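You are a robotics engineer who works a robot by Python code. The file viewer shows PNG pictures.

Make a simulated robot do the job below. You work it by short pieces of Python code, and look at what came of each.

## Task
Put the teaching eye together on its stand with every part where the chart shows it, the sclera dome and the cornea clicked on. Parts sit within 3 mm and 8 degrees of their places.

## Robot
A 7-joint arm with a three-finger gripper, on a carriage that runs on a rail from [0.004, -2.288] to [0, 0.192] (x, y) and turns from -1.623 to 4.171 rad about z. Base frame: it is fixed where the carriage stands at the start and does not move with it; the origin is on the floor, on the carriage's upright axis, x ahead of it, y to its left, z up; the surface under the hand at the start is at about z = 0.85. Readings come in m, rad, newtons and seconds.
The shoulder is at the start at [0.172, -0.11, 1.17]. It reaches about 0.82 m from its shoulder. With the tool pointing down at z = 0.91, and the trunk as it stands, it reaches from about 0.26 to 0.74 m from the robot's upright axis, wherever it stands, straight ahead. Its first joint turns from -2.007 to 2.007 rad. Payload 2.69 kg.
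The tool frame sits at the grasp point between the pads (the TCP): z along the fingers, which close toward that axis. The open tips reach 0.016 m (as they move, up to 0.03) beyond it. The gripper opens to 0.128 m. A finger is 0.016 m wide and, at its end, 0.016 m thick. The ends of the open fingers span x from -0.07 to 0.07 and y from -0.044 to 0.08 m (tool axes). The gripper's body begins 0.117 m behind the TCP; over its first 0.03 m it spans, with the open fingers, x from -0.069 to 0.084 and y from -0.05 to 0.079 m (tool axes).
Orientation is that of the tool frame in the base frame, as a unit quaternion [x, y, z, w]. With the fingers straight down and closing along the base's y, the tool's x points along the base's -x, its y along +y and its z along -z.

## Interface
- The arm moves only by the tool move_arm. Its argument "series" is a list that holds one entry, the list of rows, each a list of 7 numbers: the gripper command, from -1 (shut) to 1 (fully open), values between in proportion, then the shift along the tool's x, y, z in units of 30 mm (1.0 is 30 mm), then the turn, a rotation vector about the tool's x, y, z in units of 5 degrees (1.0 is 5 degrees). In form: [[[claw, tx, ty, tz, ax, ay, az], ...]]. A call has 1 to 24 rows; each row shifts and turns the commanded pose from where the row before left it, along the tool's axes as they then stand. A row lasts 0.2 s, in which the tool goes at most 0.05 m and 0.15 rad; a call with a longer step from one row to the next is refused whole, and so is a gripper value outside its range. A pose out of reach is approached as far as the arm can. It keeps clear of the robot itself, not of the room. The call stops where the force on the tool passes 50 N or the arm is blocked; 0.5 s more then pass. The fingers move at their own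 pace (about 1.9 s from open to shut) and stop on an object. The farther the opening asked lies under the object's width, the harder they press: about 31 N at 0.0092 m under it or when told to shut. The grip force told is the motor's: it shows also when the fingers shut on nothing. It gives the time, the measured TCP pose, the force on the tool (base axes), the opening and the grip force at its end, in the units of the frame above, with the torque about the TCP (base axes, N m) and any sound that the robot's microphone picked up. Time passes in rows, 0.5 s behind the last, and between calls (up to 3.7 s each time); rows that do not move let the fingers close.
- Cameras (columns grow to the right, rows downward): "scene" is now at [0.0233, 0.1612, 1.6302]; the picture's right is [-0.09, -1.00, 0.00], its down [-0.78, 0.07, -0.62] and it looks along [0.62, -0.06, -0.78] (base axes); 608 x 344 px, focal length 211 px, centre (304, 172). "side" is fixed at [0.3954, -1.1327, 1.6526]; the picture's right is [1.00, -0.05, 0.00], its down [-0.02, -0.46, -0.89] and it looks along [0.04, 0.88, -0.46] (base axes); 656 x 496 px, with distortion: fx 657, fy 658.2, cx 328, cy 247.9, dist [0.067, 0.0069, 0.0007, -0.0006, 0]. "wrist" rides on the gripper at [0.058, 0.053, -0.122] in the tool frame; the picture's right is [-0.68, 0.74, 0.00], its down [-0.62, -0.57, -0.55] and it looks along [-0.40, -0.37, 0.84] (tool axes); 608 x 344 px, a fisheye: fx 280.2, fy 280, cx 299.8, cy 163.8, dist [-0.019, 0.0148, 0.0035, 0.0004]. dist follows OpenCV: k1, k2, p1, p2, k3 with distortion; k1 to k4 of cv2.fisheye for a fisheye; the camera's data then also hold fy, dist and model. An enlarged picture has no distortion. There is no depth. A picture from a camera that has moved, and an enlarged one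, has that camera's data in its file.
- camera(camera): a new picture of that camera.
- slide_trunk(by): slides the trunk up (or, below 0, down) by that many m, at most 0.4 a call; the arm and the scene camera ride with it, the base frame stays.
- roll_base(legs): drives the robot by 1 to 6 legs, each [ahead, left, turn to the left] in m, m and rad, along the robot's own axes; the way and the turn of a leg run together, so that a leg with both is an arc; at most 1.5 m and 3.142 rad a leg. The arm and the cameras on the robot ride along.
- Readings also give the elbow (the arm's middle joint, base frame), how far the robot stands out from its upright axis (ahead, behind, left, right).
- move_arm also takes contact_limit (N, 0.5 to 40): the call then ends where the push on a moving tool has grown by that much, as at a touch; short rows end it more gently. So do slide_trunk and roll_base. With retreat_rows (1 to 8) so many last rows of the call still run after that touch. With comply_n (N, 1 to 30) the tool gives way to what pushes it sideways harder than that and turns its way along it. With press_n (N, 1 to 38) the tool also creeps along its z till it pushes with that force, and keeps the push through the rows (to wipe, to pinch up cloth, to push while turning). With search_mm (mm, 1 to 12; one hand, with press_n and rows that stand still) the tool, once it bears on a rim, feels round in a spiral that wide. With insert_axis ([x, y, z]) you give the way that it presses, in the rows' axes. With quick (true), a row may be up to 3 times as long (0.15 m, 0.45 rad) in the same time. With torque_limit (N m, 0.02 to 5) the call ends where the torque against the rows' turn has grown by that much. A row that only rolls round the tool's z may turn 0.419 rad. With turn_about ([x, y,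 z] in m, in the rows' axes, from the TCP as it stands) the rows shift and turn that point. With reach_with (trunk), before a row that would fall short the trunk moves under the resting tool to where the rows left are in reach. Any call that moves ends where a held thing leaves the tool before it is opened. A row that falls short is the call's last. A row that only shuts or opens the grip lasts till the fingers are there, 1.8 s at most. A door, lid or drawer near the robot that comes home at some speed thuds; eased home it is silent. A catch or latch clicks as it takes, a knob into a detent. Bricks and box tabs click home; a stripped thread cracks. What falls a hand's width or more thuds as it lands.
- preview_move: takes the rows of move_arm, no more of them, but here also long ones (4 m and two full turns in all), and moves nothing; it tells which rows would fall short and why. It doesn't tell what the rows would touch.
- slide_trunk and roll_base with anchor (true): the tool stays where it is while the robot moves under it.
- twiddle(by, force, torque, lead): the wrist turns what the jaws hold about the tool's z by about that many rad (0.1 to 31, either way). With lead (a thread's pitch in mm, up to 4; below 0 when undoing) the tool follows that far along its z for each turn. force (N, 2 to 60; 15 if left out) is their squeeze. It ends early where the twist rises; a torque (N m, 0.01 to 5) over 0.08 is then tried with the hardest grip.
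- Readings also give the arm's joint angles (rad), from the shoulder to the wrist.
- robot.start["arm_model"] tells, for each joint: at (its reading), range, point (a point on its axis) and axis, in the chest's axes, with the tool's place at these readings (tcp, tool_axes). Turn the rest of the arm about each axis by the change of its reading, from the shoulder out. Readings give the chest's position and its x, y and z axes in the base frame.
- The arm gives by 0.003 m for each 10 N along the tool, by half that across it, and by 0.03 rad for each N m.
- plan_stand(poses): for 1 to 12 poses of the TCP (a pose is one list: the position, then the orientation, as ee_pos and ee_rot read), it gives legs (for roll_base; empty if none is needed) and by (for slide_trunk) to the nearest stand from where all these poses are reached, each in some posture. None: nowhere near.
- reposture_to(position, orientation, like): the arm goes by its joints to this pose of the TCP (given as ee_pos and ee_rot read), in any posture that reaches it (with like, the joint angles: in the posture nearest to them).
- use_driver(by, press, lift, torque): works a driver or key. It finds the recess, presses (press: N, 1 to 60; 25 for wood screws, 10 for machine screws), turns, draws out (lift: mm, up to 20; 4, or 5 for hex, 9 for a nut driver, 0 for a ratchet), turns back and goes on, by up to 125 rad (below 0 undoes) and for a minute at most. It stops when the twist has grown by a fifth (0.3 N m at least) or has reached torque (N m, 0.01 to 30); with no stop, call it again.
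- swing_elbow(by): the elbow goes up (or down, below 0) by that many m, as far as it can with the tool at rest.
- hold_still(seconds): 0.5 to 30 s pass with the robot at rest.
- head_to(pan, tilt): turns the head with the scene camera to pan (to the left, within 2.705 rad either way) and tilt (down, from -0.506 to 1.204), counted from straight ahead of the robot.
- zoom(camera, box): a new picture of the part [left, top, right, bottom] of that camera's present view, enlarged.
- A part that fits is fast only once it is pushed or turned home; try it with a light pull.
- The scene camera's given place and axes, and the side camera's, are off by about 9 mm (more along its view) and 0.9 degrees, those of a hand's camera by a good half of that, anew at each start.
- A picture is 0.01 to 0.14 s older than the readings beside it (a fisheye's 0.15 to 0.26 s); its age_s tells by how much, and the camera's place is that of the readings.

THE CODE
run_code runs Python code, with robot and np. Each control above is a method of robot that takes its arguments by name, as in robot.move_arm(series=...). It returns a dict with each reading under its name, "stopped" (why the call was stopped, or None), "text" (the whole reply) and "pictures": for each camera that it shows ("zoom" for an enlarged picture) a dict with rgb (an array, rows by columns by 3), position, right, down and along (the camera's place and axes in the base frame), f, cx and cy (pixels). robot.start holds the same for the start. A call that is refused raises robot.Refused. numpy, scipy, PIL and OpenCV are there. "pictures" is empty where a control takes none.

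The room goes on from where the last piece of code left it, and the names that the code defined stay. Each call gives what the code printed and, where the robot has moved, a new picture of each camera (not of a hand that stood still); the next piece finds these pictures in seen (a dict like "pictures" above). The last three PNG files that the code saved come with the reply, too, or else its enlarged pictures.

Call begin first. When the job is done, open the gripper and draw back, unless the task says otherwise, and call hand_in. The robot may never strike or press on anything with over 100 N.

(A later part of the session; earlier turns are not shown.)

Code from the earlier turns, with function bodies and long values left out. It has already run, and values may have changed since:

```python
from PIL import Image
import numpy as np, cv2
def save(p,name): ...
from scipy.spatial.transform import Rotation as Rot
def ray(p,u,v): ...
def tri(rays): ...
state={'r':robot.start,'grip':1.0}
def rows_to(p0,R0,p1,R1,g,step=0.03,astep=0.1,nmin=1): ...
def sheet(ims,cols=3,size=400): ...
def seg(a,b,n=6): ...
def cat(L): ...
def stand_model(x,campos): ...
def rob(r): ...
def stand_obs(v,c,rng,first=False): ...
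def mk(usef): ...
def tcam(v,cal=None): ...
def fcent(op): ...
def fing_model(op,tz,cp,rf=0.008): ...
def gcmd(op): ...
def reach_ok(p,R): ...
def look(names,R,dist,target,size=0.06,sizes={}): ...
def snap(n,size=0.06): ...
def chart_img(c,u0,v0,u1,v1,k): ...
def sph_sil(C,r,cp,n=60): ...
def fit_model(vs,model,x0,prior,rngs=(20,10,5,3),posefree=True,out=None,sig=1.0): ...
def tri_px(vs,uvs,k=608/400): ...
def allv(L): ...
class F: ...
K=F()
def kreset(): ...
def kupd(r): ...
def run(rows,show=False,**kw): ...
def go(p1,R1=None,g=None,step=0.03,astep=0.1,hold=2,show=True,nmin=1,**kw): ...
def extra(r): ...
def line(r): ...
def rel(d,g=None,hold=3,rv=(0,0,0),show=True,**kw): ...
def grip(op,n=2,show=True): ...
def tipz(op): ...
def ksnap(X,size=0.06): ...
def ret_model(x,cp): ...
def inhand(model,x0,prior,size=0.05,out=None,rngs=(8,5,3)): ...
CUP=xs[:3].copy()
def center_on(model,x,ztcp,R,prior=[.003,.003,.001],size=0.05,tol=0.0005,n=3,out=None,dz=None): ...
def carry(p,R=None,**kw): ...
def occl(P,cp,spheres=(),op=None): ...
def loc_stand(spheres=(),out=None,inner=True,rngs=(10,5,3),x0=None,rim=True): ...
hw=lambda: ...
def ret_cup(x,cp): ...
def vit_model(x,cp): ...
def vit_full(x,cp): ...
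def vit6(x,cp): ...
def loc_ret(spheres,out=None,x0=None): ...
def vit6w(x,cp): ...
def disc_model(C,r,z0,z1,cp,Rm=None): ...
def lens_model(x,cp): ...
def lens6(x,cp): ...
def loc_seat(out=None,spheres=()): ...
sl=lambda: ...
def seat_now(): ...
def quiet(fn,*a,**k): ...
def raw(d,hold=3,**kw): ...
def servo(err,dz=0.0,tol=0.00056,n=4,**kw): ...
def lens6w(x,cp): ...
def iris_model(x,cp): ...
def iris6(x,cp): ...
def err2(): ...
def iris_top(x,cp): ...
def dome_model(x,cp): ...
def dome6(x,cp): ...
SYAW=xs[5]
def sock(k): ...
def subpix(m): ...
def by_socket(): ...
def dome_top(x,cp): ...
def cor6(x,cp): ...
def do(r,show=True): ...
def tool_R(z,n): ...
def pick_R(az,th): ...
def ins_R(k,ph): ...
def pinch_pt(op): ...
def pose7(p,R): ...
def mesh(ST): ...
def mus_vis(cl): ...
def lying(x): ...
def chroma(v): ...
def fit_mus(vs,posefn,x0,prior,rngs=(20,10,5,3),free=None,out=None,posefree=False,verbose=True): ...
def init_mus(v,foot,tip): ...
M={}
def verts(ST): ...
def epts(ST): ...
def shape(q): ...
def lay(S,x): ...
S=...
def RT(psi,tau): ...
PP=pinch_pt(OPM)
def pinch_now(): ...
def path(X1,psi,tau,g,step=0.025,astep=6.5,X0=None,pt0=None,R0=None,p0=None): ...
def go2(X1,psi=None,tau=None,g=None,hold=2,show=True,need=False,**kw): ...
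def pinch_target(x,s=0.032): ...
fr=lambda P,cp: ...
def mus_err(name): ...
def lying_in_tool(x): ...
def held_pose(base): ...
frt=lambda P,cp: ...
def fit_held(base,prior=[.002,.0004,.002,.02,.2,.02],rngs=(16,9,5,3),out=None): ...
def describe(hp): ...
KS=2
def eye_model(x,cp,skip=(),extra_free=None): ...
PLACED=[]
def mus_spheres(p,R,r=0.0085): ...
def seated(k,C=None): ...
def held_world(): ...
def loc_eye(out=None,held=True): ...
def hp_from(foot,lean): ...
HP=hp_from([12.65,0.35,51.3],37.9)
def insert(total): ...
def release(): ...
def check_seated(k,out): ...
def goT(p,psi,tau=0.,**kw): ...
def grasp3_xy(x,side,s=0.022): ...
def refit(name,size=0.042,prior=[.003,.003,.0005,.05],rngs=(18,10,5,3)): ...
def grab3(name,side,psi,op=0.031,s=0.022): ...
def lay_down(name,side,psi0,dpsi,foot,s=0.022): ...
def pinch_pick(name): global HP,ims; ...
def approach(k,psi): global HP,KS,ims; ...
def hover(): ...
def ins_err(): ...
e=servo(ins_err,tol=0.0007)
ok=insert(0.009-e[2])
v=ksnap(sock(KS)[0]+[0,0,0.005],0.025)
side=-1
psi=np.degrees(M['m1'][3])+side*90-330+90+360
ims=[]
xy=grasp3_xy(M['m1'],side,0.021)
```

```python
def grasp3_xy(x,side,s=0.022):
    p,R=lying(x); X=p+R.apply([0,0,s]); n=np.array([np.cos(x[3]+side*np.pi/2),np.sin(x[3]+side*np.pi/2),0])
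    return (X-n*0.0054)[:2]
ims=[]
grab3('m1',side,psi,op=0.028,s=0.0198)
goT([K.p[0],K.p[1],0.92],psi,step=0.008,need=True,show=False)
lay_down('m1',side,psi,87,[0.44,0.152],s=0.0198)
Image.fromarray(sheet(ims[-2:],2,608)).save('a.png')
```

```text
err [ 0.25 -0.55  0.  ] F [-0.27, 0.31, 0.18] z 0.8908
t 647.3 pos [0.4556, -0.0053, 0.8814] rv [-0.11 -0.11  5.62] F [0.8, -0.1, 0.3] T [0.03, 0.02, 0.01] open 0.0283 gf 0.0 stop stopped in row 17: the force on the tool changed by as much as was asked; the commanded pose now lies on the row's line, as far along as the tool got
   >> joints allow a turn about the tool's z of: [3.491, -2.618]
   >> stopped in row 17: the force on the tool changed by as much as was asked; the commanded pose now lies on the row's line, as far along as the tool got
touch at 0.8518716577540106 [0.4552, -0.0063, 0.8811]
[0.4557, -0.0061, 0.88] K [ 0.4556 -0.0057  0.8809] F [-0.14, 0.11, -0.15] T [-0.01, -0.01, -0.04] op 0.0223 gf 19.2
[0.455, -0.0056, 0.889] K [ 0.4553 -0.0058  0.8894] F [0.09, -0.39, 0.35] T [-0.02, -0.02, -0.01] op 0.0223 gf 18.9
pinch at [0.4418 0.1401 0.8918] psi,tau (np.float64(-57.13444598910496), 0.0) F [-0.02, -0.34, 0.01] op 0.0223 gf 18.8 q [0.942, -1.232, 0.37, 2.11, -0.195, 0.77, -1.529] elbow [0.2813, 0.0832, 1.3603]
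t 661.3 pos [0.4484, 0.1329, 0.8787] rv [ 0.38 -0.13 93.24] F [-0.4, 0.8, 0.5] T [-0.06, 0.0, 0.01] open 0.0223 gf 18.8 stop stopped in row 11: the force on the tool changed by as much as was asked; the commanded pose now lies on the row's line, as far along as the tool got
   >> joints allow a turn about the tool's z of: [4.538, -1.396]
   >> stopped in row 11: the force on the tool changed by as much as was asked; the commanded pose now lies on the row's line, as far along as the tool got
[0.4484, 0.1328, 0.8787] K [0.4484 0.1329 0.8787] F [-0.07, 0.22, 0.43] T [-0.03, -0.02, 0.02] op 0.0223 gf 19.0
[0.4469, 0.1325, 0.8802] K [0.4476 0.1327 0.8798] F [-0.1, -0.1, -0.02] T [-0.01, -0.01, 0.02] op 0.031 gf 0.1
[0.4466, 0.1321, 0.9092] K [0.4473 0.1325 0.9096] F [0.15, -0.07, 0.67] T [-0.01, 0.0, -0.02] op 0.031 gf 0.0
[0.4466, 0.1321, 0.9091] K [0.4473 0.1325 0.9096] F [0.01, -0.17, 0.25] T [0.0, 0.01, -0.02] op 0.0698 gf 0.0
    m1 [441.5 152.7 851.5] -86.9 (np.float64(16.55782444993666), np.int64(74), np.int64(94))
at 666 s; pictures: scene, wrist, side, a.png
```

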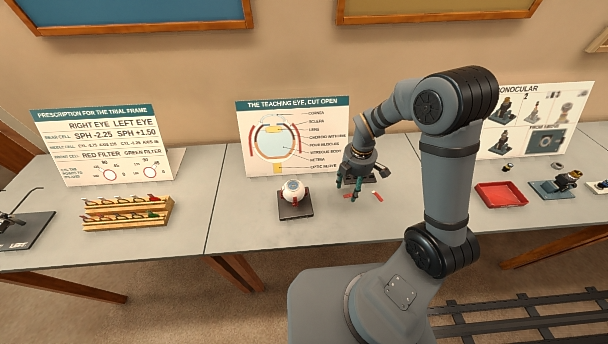

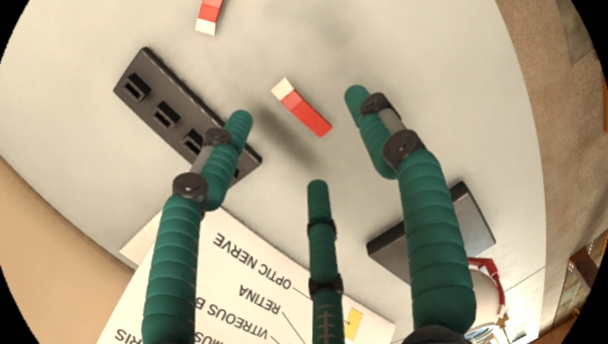

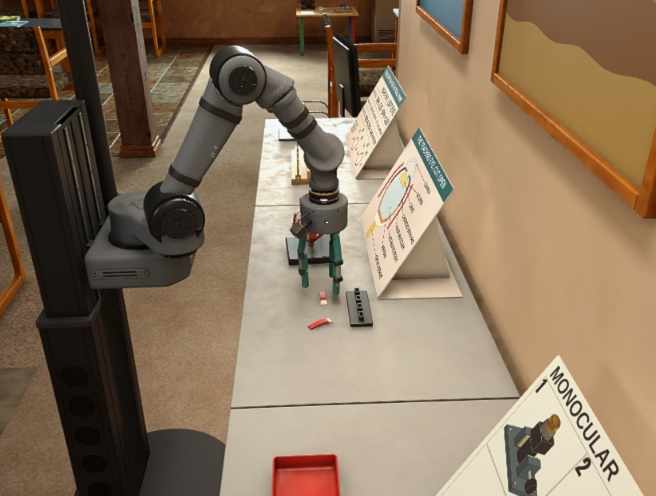

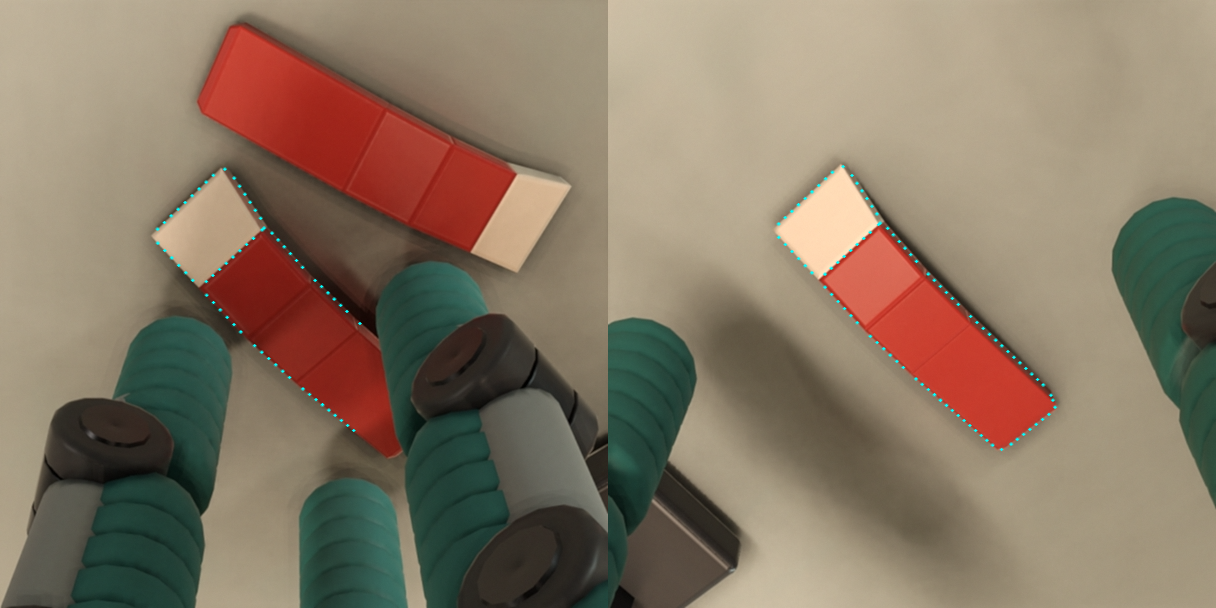

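```python
for k,(a,b) in {'blue frame':((207,58),(464,52)),'brown frame':((283,55),(491,78))}.items():
    print(k,tri([ray(S['scene'],*a),ray(S['side'],*b)]))
pinch_pick('m1')
go2(pinch_now()+[0,0,0.05],step=0.01,need=True,show=False)
go2([0.43,0.15,0.97],-240,0,step=0.012,astep=5,need=True,show=False)
go2([0.43,0.17,1.03],-100,0,step=0.012,astep=6,need=True,show=False)
go2([0.45,0.25,1.04],np.degrees(SYAW),0,step=0.012,astep=6,need=True)
go2([0.466,0.345,1.04],np.degrees(SYAW),20,step=0.012,astep=5,need=True)
describe(fit_held(HP,out=ims))
Image.fromarray(sheet(ims[-2:],2,608)).save('a.png')
```

```text
Traceback (most recent call last):
  File "code88", line 3, in <module>
    print(k,tri([ray(S['scene'],*a),ray(S['side'],*b)]))
                     ~^^^^^^^^^
IndexError: only integers, slices (`:`), ellipsis (`...`), numpy.newaxis (`None`) and integer or boolean arrays are valid indices
at 666 s; pictures: none, as the robot has not moved
```

```python
SP=robot.start['pictures']
for k,(a,b) in {'blue frame':((207,58),(464,52)),'brown frame':((283,55),(491,78))}.items():
    print(k,tri([ray(SP['scene'],*a),ray(SP['side'],*b)]))
pinch_pick('m1')
go2(pinch_now()+[0,0,0.05],step=0.01,need=True,show=False)
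go2([0.43,0.15,0.97],-240,0,step=0.012,astep=5,need=True,show=False)
go2([0.43,0.17,1.03],-100,0,step=0.012,astep=6,need=True,show=False)
go2([0.45,0.25,1.04],np.degrees(SYAW),0,step=0.012,astep=6,need=True)
go2([0.466,0.345,1.04],np.degrees(SYAW),20,step=0.012,astep=5,need=True)
describe(fit_held(HP,out=ims))
Image.fromarray(sheet(ims[-2:],2,608)).save('a.png')
```

```text
blue frame (array([0.7794, 0.4149, 1.3319]), [np.float64(0.011183593056248414), np.float64(0.011183593056247746)])
brown frame (array([0.7757, 0.1651, 1.3324]), [np.float64(0.010158690233901117), np.float64(0.010158690233901034)])
pinch at [0.4431 0.1226 0.9151] psi,tau (np.float64(-266.8791486044578), -40.0) F [-0.08, 0.15, -0.25] op 0.0283 gf 0.0 q [1.084, -0.773, 0.55, 2.026, 0.461, 1.19, 0.827] elbow [0.3036, -0.0208, 1.3356]
   err [ -0.63  -0.02 -13.98] F [0.05, 0.06, -0.41] z 0.8958
   err [-0.11  0.75 -7.08] F [0.09, -0.21, -0.39] z 0.8895
   err [-0.1   0.7  -7.08] F [0.19, 0.06, 0.29] z 0.8896
   err [-0.09 -0.4  -7.05] F [-0.08, 0.05, 0.35] z 0.8888
[0.443, 0.1114, 0.8883] K [0.4439 0.1115 0.8889] F [0.04, -0.08, -0.05] T [0.0, -0.01, -0.04] op 0.0204 gf 0.0
t 685.8 pos [0.443, 0.1112, 0.8826] rv [  22.69   41.62 -111.65] F [0.5, 0.5, 0.6] T [-0.04, -0.01, -0.01] open 0.0204 gf 0.1 stop stopped in row 14: the force on the tool changed by as much as was asked; the commanded pose now lies on the row's line, as far along as the tool got
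   >> joints allow a turn about the tool's z of: [2.443, -4.014]
   >> stopped in row 14: the force on the tool changed by as much as was asked; the commanded pose now lies on the row's line, as far along as the tool got
at touch [-0.1482 -0.4934 -0.6768]
   foot (n,t,z) [12.14 -0.5  50.22] pivot [ 0.68 -0.16 -3.29] lean 38.86 side 0.62 w [-0.008 -1.    -0.007]
[0.4426, 0.1112, 0.8826] K [0.4428 0.1112 0.8826] F [-0.11, 0.02, -0.05] T [-0.04, -0.01, 0.0] op 0.017 gf 18.3
[-0.44 -0.25 -0.8  -7.57  1.56 -4.23] sd [ 0.52  0.34  0.97 15.81 30.35 17.22] cost 2.4 n (np.int64(23), np.int64(23))
   foot (n,t,z) [12.26 -0.03 51.15] pivot [ 0.84  0.08 -2.38] lean 38.77 side 0.18 w [-0.    -1.    -0.004]
pinch at [0.4499 0.2499 1.0399] psi,tau (np.float64(4.298807378710113), 0) F [-0.26, 0.19, -0.25] op 0.017 gf 18.0 q [0.616, -1.176, 0.18, 1.696, -0.44, 1.504, -2.564] elbow [0.2589, 0.1242, 1.3841]
pinch at [0.4663 0.3448 1.0401] psi,tau (np.float64(4.298807378710113), 20) F [0.33, 0.01, 0.25] op 0.017 gf 18.5 q [0.239, -0.775, 0.6, 1.108, -0.604, 2.169, -2.908] elbow [0.3781, 0.2313, 1.3226]
[-0.05  0.07 -0.3   3.61  7.55  5.02] sd [ 0.52  0.34  0.98 15.88 30.56 17.09] cost 0.9 n (np.int64(23), np.int64(23))
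   foot (n,t,z) [12.23 -0.21 51.57] pivot [ 0.99  0.01 -2.12] lean 38.34 side 0.39 w [-0.006 -1.    -0.004]
at 707 s; pictures: scene, wrist, side, a.png
```

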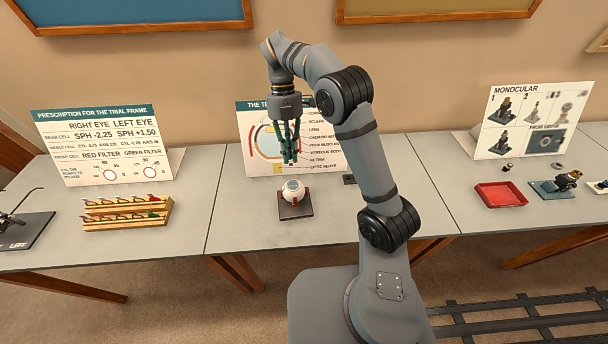

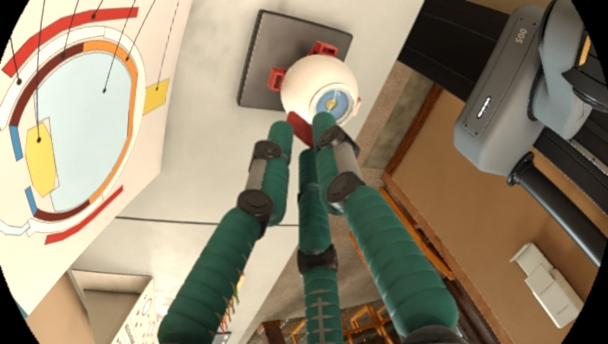

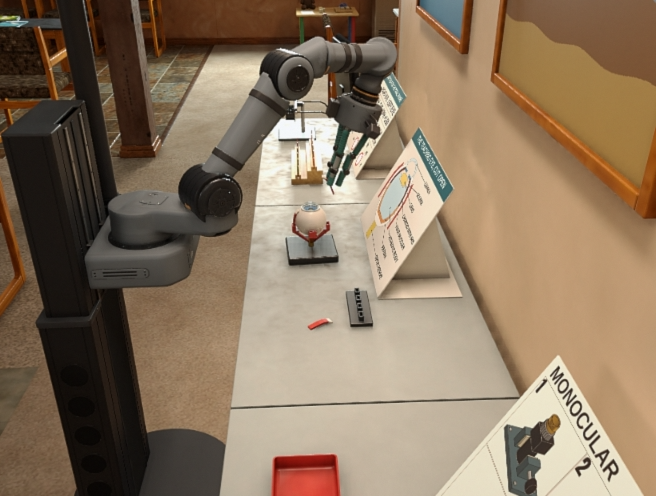

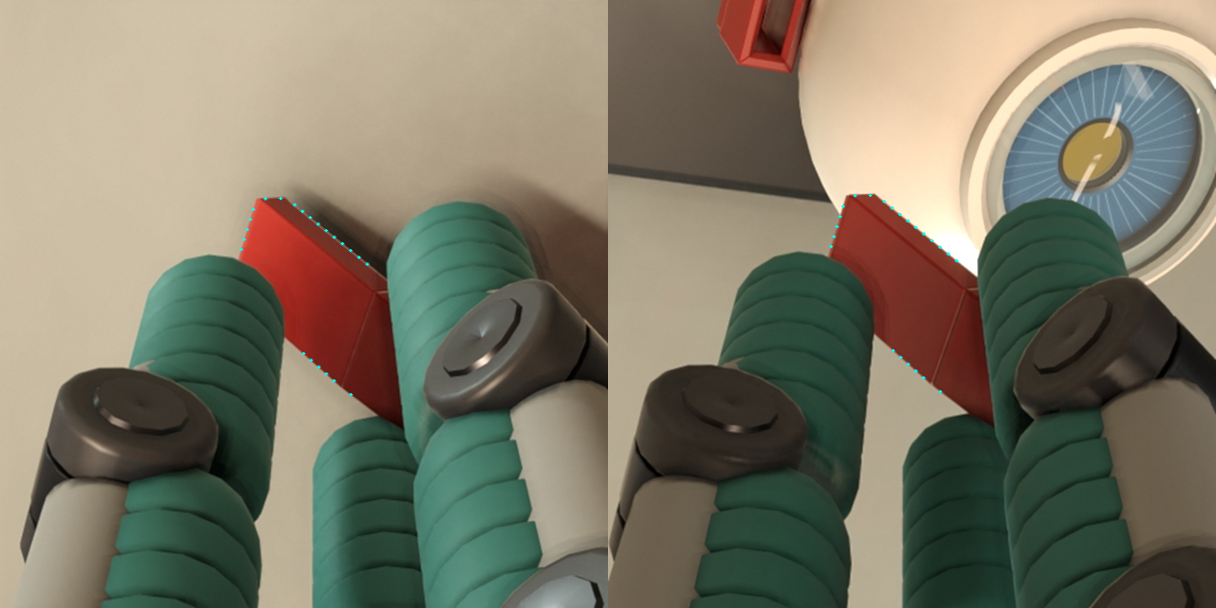

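```python
S0,e_=sock(0)
rows=path(S0+[0,0,0.065]+e_*0.002,np.degrees(SYAW),38.3,state['grip'],step=0.012,astep=5)
n=len(rows)
R1=RT(np.degrees(SYAW),38.3); p1=S0+[0,0,0.065]-R1.apply(PP)
rows+=rows_to(p1,R1,p1+[0,0,-0.05],R1,state['grip'],0.01)
rows+=rows_to(p1,R1,p1+e_*0.02+[0,0,0.03],R1,state['grip'],0.015)
print(n,len(rows),robot.preview_move(series=[rows])['text'])
```

```text
4 12 would fall short: row 2, 3, 4, 12 (row 2: joint 7 at its end (1 is at the shoulder); short by 0.01 m and 0.07 rad; another posture of the arm reaches the last pose; with reach_with the robot looks for a place from which the rows are in reach)
at 707 s; pictures: scene, wrist, side
```

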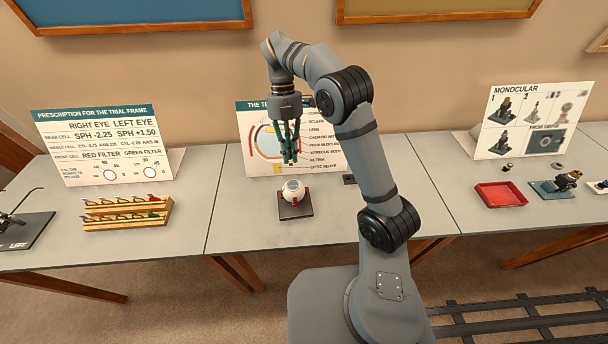

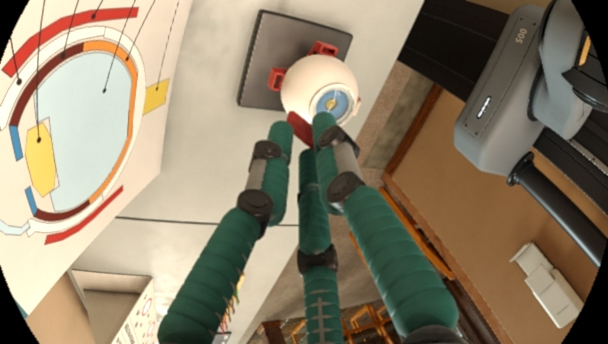

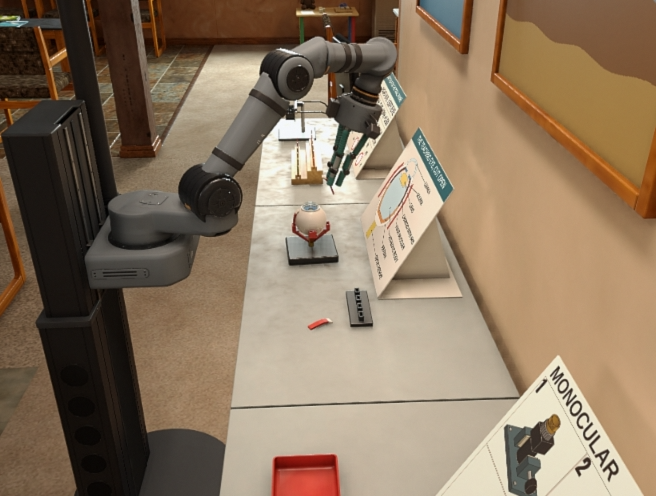

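```python
Xh=pinch_now().copy()
for i in range(2):
    r=do(robot.slide_trunk(by=0.06),False); kreset()
    go2(Xh,step=0.015,need=True)
def prev0():
    rows=path(S0+[0,0,0.065]+e_*0.002,np.degrees(SYAW),38.3,state['grip'],step=0.012,astep=5)
    rows+=rows_to(p1,R1,p1+[0,0,-0.05],R1,state['grip'],0.01)
    rows+=rows_to(p1,R1,p1+e_*0.02+[0,0,0.03],R1,state['grip'],0.015)
    print(len(rows),robot.preview_move(series=[rows])['text'])
prev0()
```

```text
pinch at [0.4656 0.3449 1.0403] psi,tau (np.float64(4.298807378710113), 20) F [-0.16, 0.18, -0.84] op 0.017 gf 18.5 q [0.368, -0.932, 0.686, 1.211, -0.436, 1.885, -2.758] elbow [0.3803, 0.2256, 1.3679]
pinch at [0.4663 0.3447 1.0407] psi,tau (np.float64(4.298807378710113), 20) F [0.09, -0.11, -0.51] op 0.017 gf 18.7 q [0.412, -0.986, 0.775, 1.288, -0.332, 1.665, -2.677] elbow [0.3917, 0.2321, 1.4075]
12 would fall short: row 11, 12 (row 11: joint 7 at its end (1 is at the shoulder); short by 0.005 m and 0.0 rad; another posture of the arm reaches the last pose; with reach_with the robot looks for a place from which the rows are in reach)
at 713 s; pictures: scene, wrist, side
```

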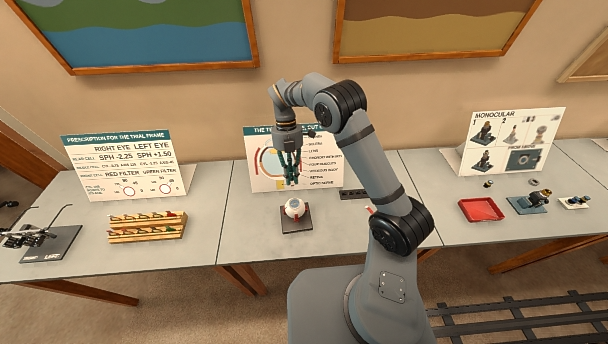

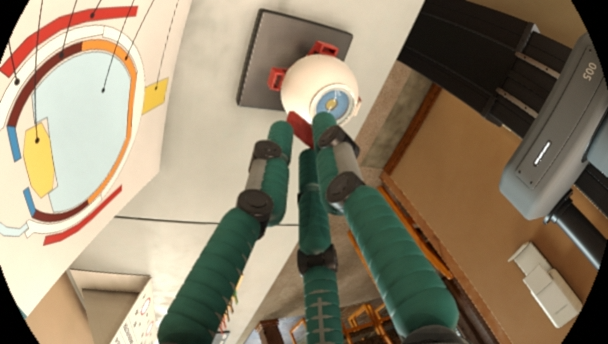

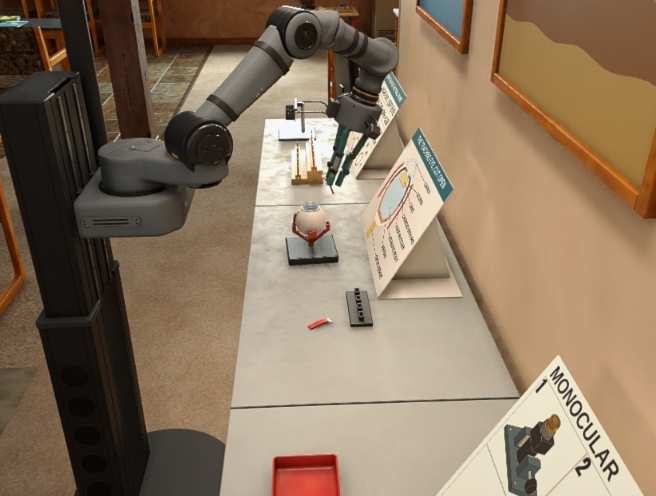

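```python
r=do(robot.slide_trunk(by=0.08),False); kreset()
go2(Xh,step=0.015,need=True)
prev0()
go2(S0+[0,0,0.08]+e_*0.002,np.degrees(SYAW),38.3,step=0.012,astep=4,need=True)
print(state['r']['trunk travel left (down, up)'])
zs=robot.zoom(camera='side',box=[270,40,490,280])['pictures']['zoom']; save(zs,'a.png')
```

```text
pinch at [0.4672 0.3455 1.0411] psi,tau (np.float64(4.298807378710113), 20) F [-0.24, 0.03, -0.63] op 0.017 gf 18.7 q [0.471, -1.058, 0.949, 1.297, -0.227, 1.431, -2.609] elbow [0.4117, 0.2413, 1.4451]
12 every row is in reach
pinch at [0.4657 0.3457 1.0138] psi,tau (np.float64(4.298807378710113), 38.3) F [0.15, -0.19, 0.37] op 0.017 gf 18.6 q [0.131, -0.569, 1.264, 0.939, -0.396, 1.911, -2.939] elbow [0.4715, 0.2723, 1.3611]
[-0.925, 0.065]
at 718 s; pictures: scene, wrist, side, a.png
```

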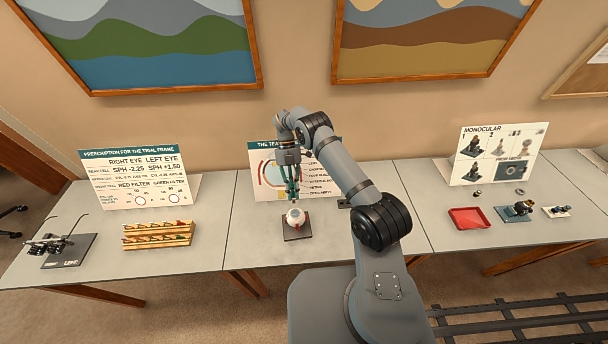

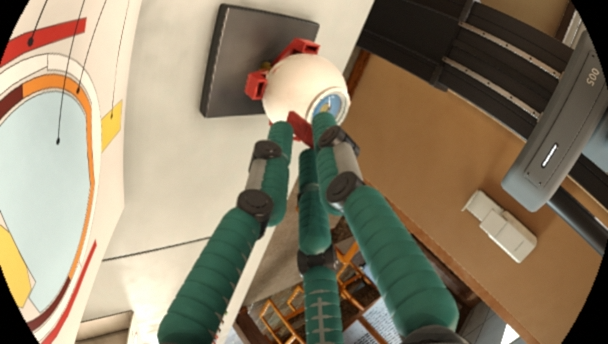

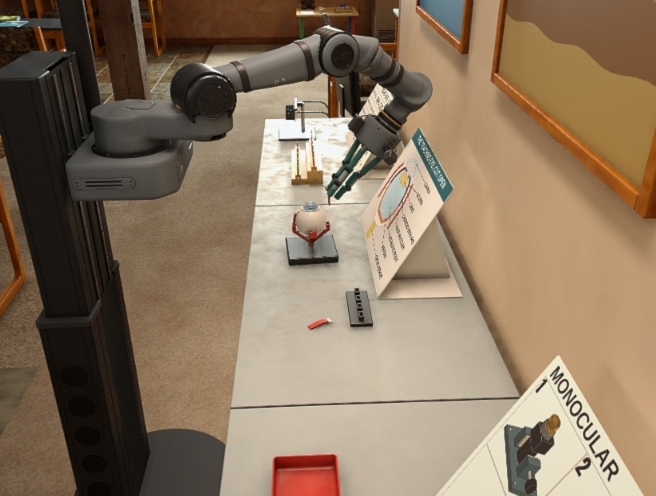

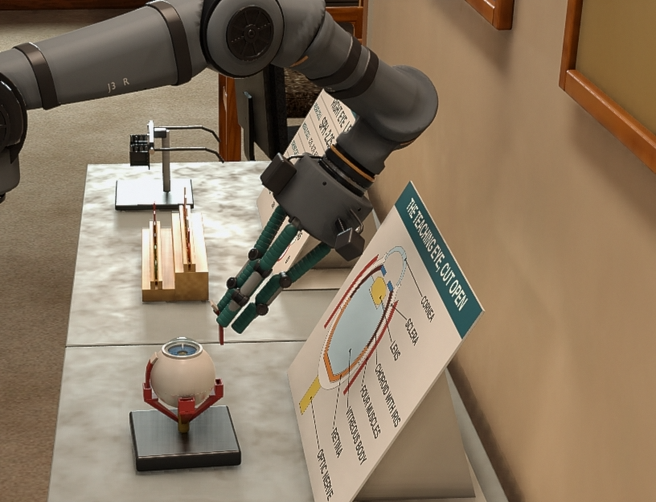

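```python
KS=0; ims=[]
go2(S0+[0,0,0.06]+e_*0.001,step=0.006,need=True,hold=3)
h2=fit_held(HP,out=ims); describe(h2)
HP=((HP[0]+h2[0])/2,HP[1]*Rot.from_rotvec(0.5*(HP[1].inv()*h2[1]).as_rotvec())); describe(HP)
print('turn off upright',np.round((held_world()[1]*seated(KS)[1].inv()).as_rotvec(degrees=True),2))
def ins_err():
    C=quiet(loc_eye,ims); S,e=sock(KS); return S+(C-CUP)+e*0.0003-held_world()[0]
e=hover()
v=ksnap(sock(KS)[0],0.022)
zs=robot.zoom(camera='side',box=[305,205,345,235])['pictures']['zoom']
Image.fromarray(sheet([ims[-1],v['rgb'],zs['rgb']],3,600)).save('a.png')
```

```text
pinch at [0.4639 0.3454 0.9937] psi,tau (np.float64(4.298807378710113), 38.3) F [0.05, -0.21, -0.09] op 0.017 gf 18.8 q [0.122, -0.559, 1.314, 0.922, -0.377, 1.876, -2.932] elbow [0.4744, 0.273, 1.3475]
[-0.21  0.15 -0.45  5.66  5.01  9.24] sd [ 0.52  0.34  0.99 15.95 30.96 17.2 ] cost 1.6 n (np.int64(23), np.int64(23))
   foot (n,t,z) [12.26 -0.36 51.73] pivot [ 0.96 -0.08 -1.9 ] lean 38.49 side 0.51 w [-0.011 -1.    -0.003]
   foot (n,t,z) [12.26 -0.19 51.44] pivot [ 0.9   0.   -2.14] lean 38.63 side 0.35 w [-0.006 -1.    -0.003]
turn off upright [ 0.34 -0.24  0.21]
   err [ -0.87  -0.26 -29.41] F [0.05, -0.21, -0.09] z 1.0111
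   err [ -0.85  -0.38 -29.33] F [0.38, -0.12, 0.04] z 1.0111
   err [ -0.8   -0.4  -29.27] F [0.39, 0.29, -0.21] z 1.0111
   err [  0.22  -0.36 -29.35] F [0.16, -0.01, -0.13] z 1.0114
   err [ -0.47  -0.7  -15.35] F [0.03, 0.59, -0.32] z 0.9971
   err [ -0.81  -0.82 -15.38] F [-0.01, -0.05, -0.1] z 0.9972
   err [  0.25  -0.05 -15.24] F [-0.22, -0.08, 0.01] z 0.9962
   err [ 0.66  0.91 -8.31] F [-0.26, 0.09, -0.11] z 0.989
   err [ 0.48 -0.1  -8.2 ] F [-0.11, 0.29, -0.06] z 0.9888
   err [ 0.39  0.13 -2.52] F [0.02, 0.01, 0.12] z 0.9834
at 728 s; pictures: scene, wrist, side, a.png
```

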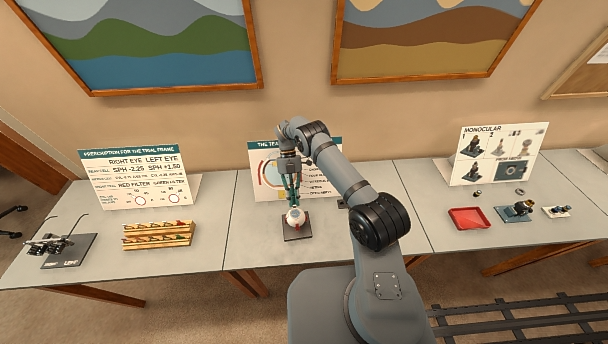

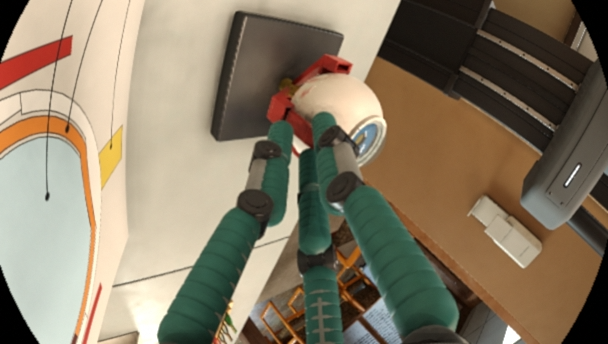

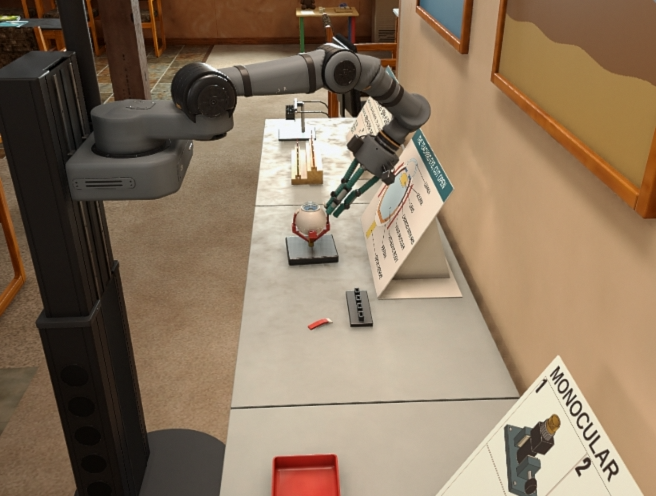

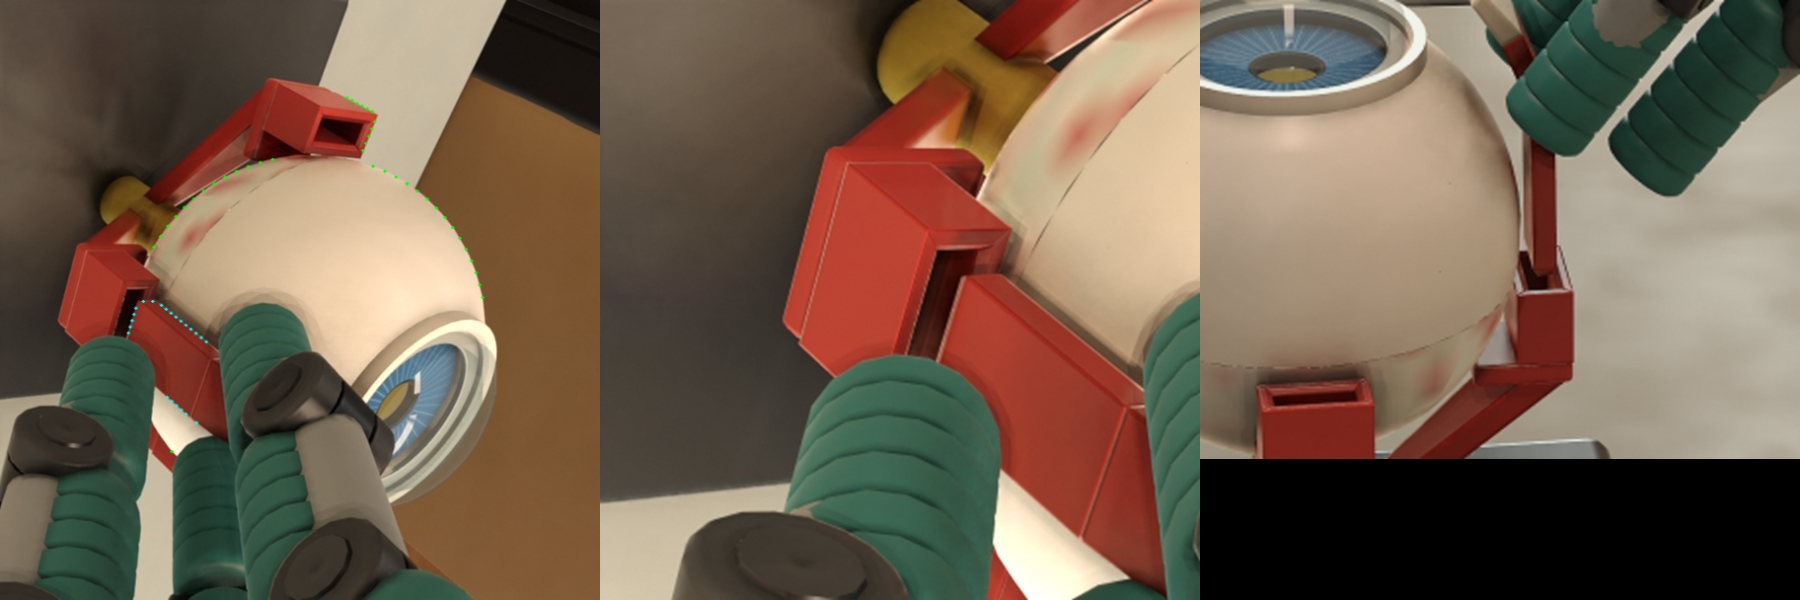

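```python
ok=insert(0.009-e[2])
v=ksnap(sock(KS)[0]+[0,0,0.005],0.025)
zs=robot.zoom(camera='side',box=[305,205,345,235])['pictures']['zoom']
Image.fromarray(sheet([v['rgb'],zs['rgb']],2,600)).save('a.png'); print(ok)
```

```text
err [0.23 0.18 1.82] F [-0.16, 0.12, -0.14] gf 18.2
   err [0.04 0.01 5.49] F [-0.05, 0.47, -0.04] gf 18.1
   err [ 0.64 -0.34  8.72] F [0.96, -0.18, 0.15] gf 18.2
True
at 734 s; pictures: scene, wrist, side, a.png
```

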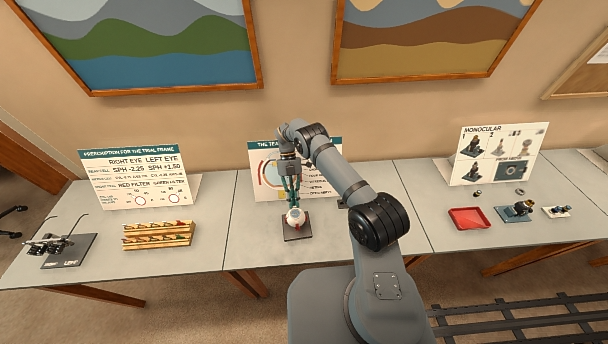

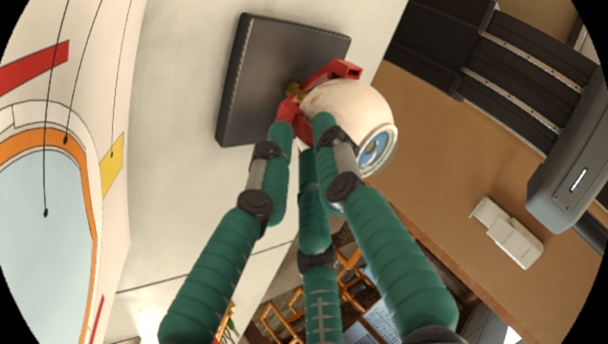

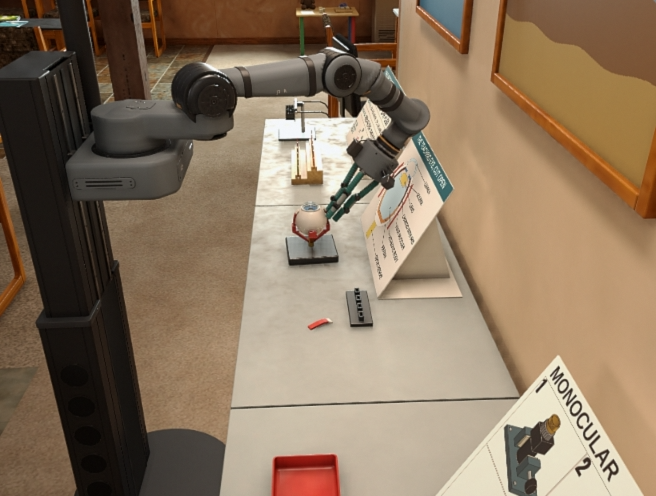

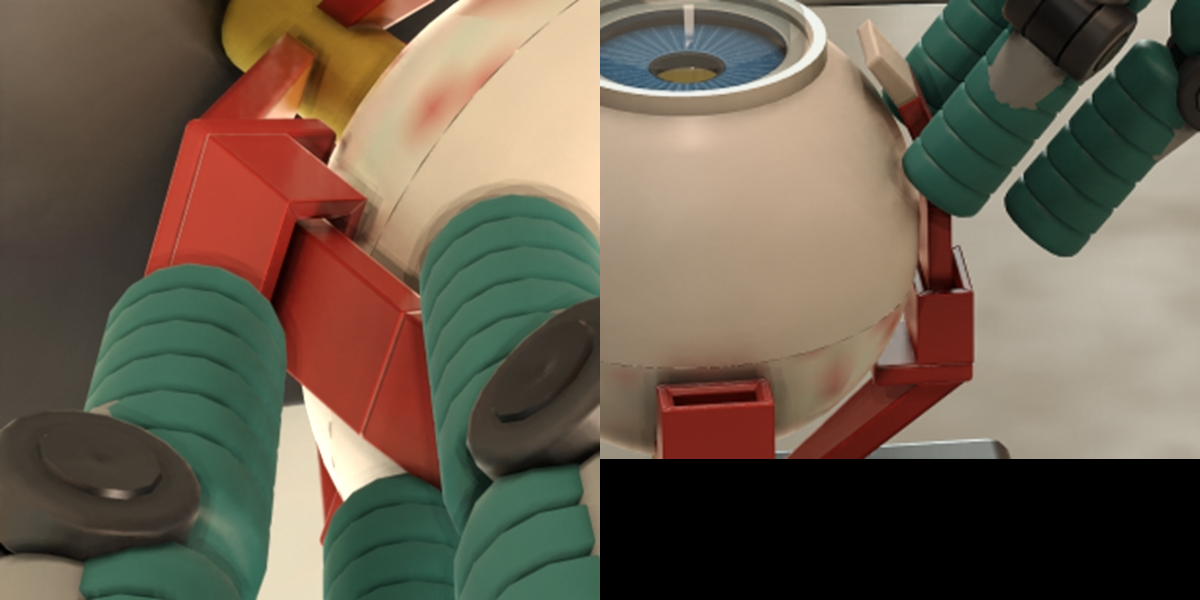

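```python
release(); PLACED.append(KS)
grip(0.06)
ims=[]
check_seated(KS,ims)
go2([0.47,0.345,1.05],np.degrees(SYAW),15,g=gcmd(0.07),step=0.012,astep=4)
go2([0.44,0.25,1.05],-60,0)
r=do(robot.slide_trunk(by=-0.07),False); kreset()
go2([0.43,0.10,1.05],-100,0)
r=do(robot.slide_trunk(by=-0.07),False); kreset(); print(K.p,r['trunk travel left (down, up)'])
zs=robot.zoom(camera='side',box=[278,195,345,245])['pictures']['zoom']
Image.fromarray(sheet(ims+[zs['rgb']],3,600)).save('a.png')
```

```text
[0.4853, 0.3496, 0.9721] K [0.486  0.3475 0.972 ] F [1.44, 0.26, 0.31] T [0.01, -0.02, 0.01] op 0.0234 gf 0.0
[0.4985, 0.3491, 0.9806] K [0.4981 0.3485 0.9801] F [0.17, 0.05, 0.05] T [-0.01, -0.02, 0.0] op 0.0234 gf 0.0
[0.5055, 0.3481, 1.0019] K [0.506  0.3489 1.0004] F [-0.12, -0.15, 0.23] T [-0.02, -0.02, -0.04] op 0.0234 gf 0.0
[0.5055, 0.3482, 1.0019] K [0.506  0.3489 1.0004] F [0.05, -0.07, -0.07] T [0.0, 0.0, 0.01] op 0.0605 gf 0.1
[422.5  341.85 936.14  77.12] cost 8.7 n 63 dp 0.0
[  0.1   -0.27   1.12  15.33  -7.93 -16.56] sd [ 0.33  0.21  0.33  7.15 12.18 13.57] cost 5.0 n (np.int64(62), np.int64(62))
muscle 0 above its seat by mm 1.12 tilt deg [ 0.9 -0.5 -0.9]
pinch at [0.4701 0.3449 1.05  ] psi,tau (np.float64(4.298807378710113), 15) F [-0.38, -0.02, 0.26] op 0.0703 gf 0.0 q [0.56, -1.178, 0.885, 1.361, -0.215, 1.321, -2.522] elbow [0.3912, 0.2308, 1.4641]
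pinch at [0.4402 0.2501 1.0496] psi,tau (-60, 0) F [-0.22, -0.57, 0.01] op 0.0703 gf 0.0 q [1.03, -1.621, 0.613, 1.862, -0.197, 0.773, -1.176] elbow [0.3006, 0.144, 1.5199]
pinch at [0.4305 0.1003 1.0503] psi,tau (-100, 0) F [-0.18, -0.28, 0.21] op 0.0703 gf 0.0 q [1.251, -1.473, 0.36, 1.957, -0.264, 0.967, -0.902] elbow [0.2415, 0.0506, 1.4899]
[0.4298 0.0939 1.0082] [-0.781, 0.209]
at 749 s; pictures: scene, wrist, side, a.png
```

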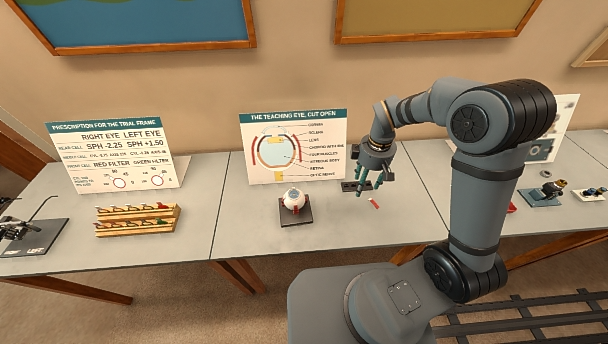

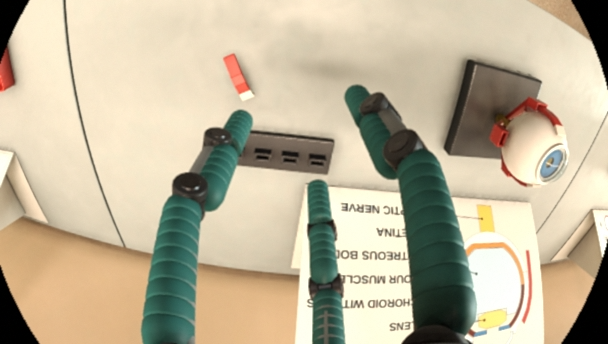

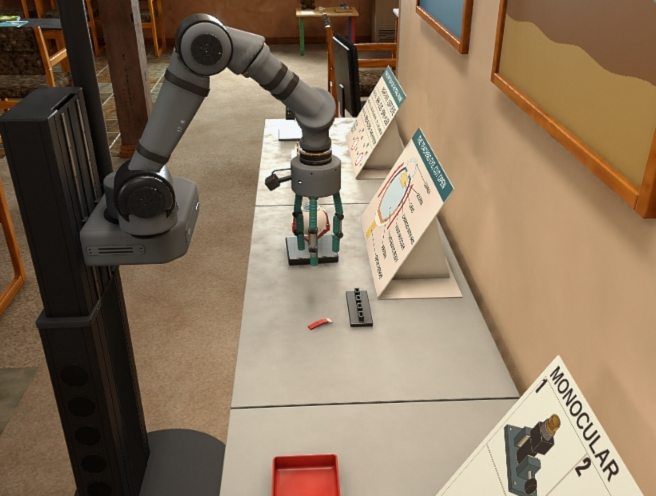

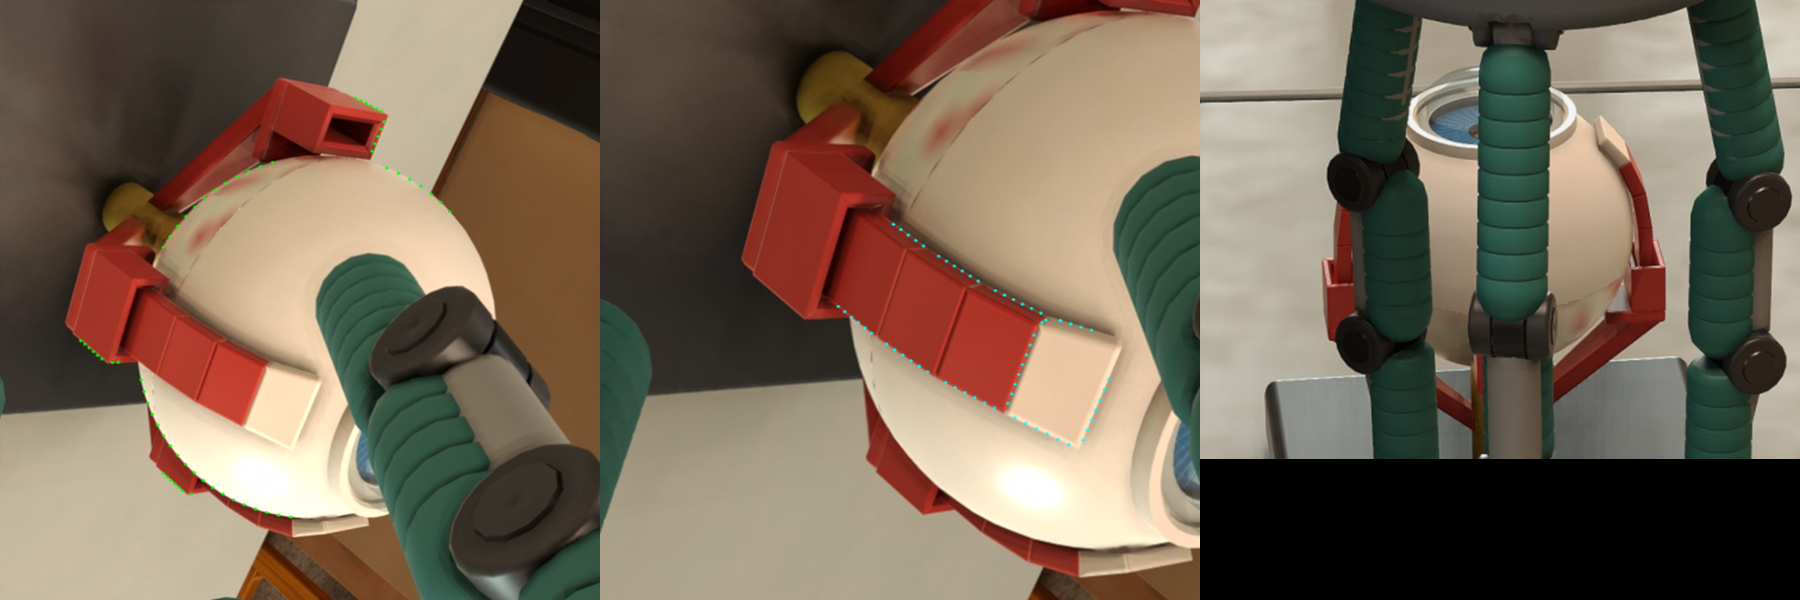

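```python
side=1; psi=np.degrees(M['m2'][3])+side*90-330+90; print(psi)
xy=grasp3_xy(M['m2'],side)
goT([*xy,0.98],psi,show=False)
goT([*xy,0.915],psi,hold=3)
ims=[]; refit('m2')
def grasp3_xy(x,side,s=0.022):
    p,R=lying(x); X=p+R.apply([0,0,s]); n=np.array([np.cos(x[3]+side*np.pi/2),np.sin(x[3]+side*np.pi/2),0])
    return (X-n*0.0049)[:2]
grab3('m2',side,psi)
goT([K.p[0],K.p[1],0.92],psi,step=0.008,need=True,show=False)
lay_down('m2',side,psi,-114,[0.44,0.152])
Image.fromarray(sheet(ims[-2:],2,608)).save('a.png')
```

```text
-122.92768917870157
pinch at [0.4359 0.0235 0.8866] psi,tau (np.float64(-122.92768917870157), 0.0) F [0.35, 0.19, -0.78] op 0.0703 gf 0.2 q [1.438, -1.44, 0.637, 1.958, -0.164, 0.63, -0.621] elbow [0.2801, 0.0167, 1.376]
    m2 [407.8  10.  851.8] 28.0 (np.float64(10.44106938142944), np.int64(78), np.int64(93))
   err [0.56 0.6  0.  ] F [0.05, 0.09, 0.01] z 0.8897
t 757.4 pos [0.4287, 0.0167, 0.8797] rv [-0.12 -0.35 27.41] F [-0.1, -0.6, 0.4] T [-0.04, -0.01, 0.01] open 0.0312 gf 0.1 stop stopped in row 16: the force on the tool changed by as much as was asked; the commanded pose now lies on the row's line, as far along as the tool got
   >> joints allow a turn about the tool's z of: [3.665, -2.269]
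   >> stopped in row 16: the force on the tool changed by as much as was asked; the commanded pose now lies on the row's line, as far along as the tool got
touch at 0.8500112299465241 [0.4287, 0.0167, 0.8797]
[0.4274, 0.0165, 0.8801] K [0.4283 0.0166 0.88  ] F [0.05, 0.17, 0.04] T [0.03, -0.01, -0.04] op 0.0223 gf 18.4
[0.4285, 0.0173, 0.8881] K [0.4284 0.0169 0.8889] F [0.11, 0.41, 0.35] T [0.03, 0.01, 0.0] op 0.0223 gf 18.3
pinch at [0.4411 0.1233 0.8918] psi,tau (np.float64(-236.92768917870157), 0.0) F [-0.03, 0.34, 0.09] op 0.0223 gf 17.4 q [1.225, -1.538, 0.56, 1.991, -0.173, 0.688, 1.653] elbow [0.2873, 0.0775, 1.375]
t 772.0 pos [0.4356, 0.1306, 0.8801] rv [  0.     0.13 -86.92] F [-0.7, -0.5, 0.0] T [-0.01, -0.04, 0.01] open 0.0223 gf 18.1 stop stopped in row 10: the force on the tool changed by as much as was asked; the commanded pose now lies on the row's line, as far along as the tool got
   >> joints allow a turn about the tool's z of: [1.396, -4.712]
   >> stopped in row 10: the force on the tool changed by as much as was asked; the commanded pose now lies on the row's line, as far along as the tool got
[0.4356, 0.1306, 0.8801] K [0.4356 0.1306 0.8801] F [0.16, -0.34, 0.61] T [0.0, 0.02, 0.05] op 0.0223 gf 18.1
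[0.4369, 0.1298, 0.8811] K [0.4362 0.1302 0.881 ] F [-0.19, 0.13, -0.24] T [0.01, 0.02, 0.0] op 0.0312 gf 0.1
[0.4361, 0.1285, 0.9114] K [0.4362 0.1296 0.9111] F [-0.1, -0.13, -0.02] T [0.04, 0.02, 0.01] op 0.0312 gf 0.1
[0.4361, 0.1285, 0.9114] K [0.4362 0.1296 0.9111] F [-0.08, 0.02, -0.01] T [0.01, -0.02, -0.03] op 0.0699 gf 0.1
    m2 [439.8 151.3 851.9] -86.5 (np.float64(25.96010653382903), np.int64(85), np.int64(93))
at 777 s; pictures: scene, wrist, side, a.png
```

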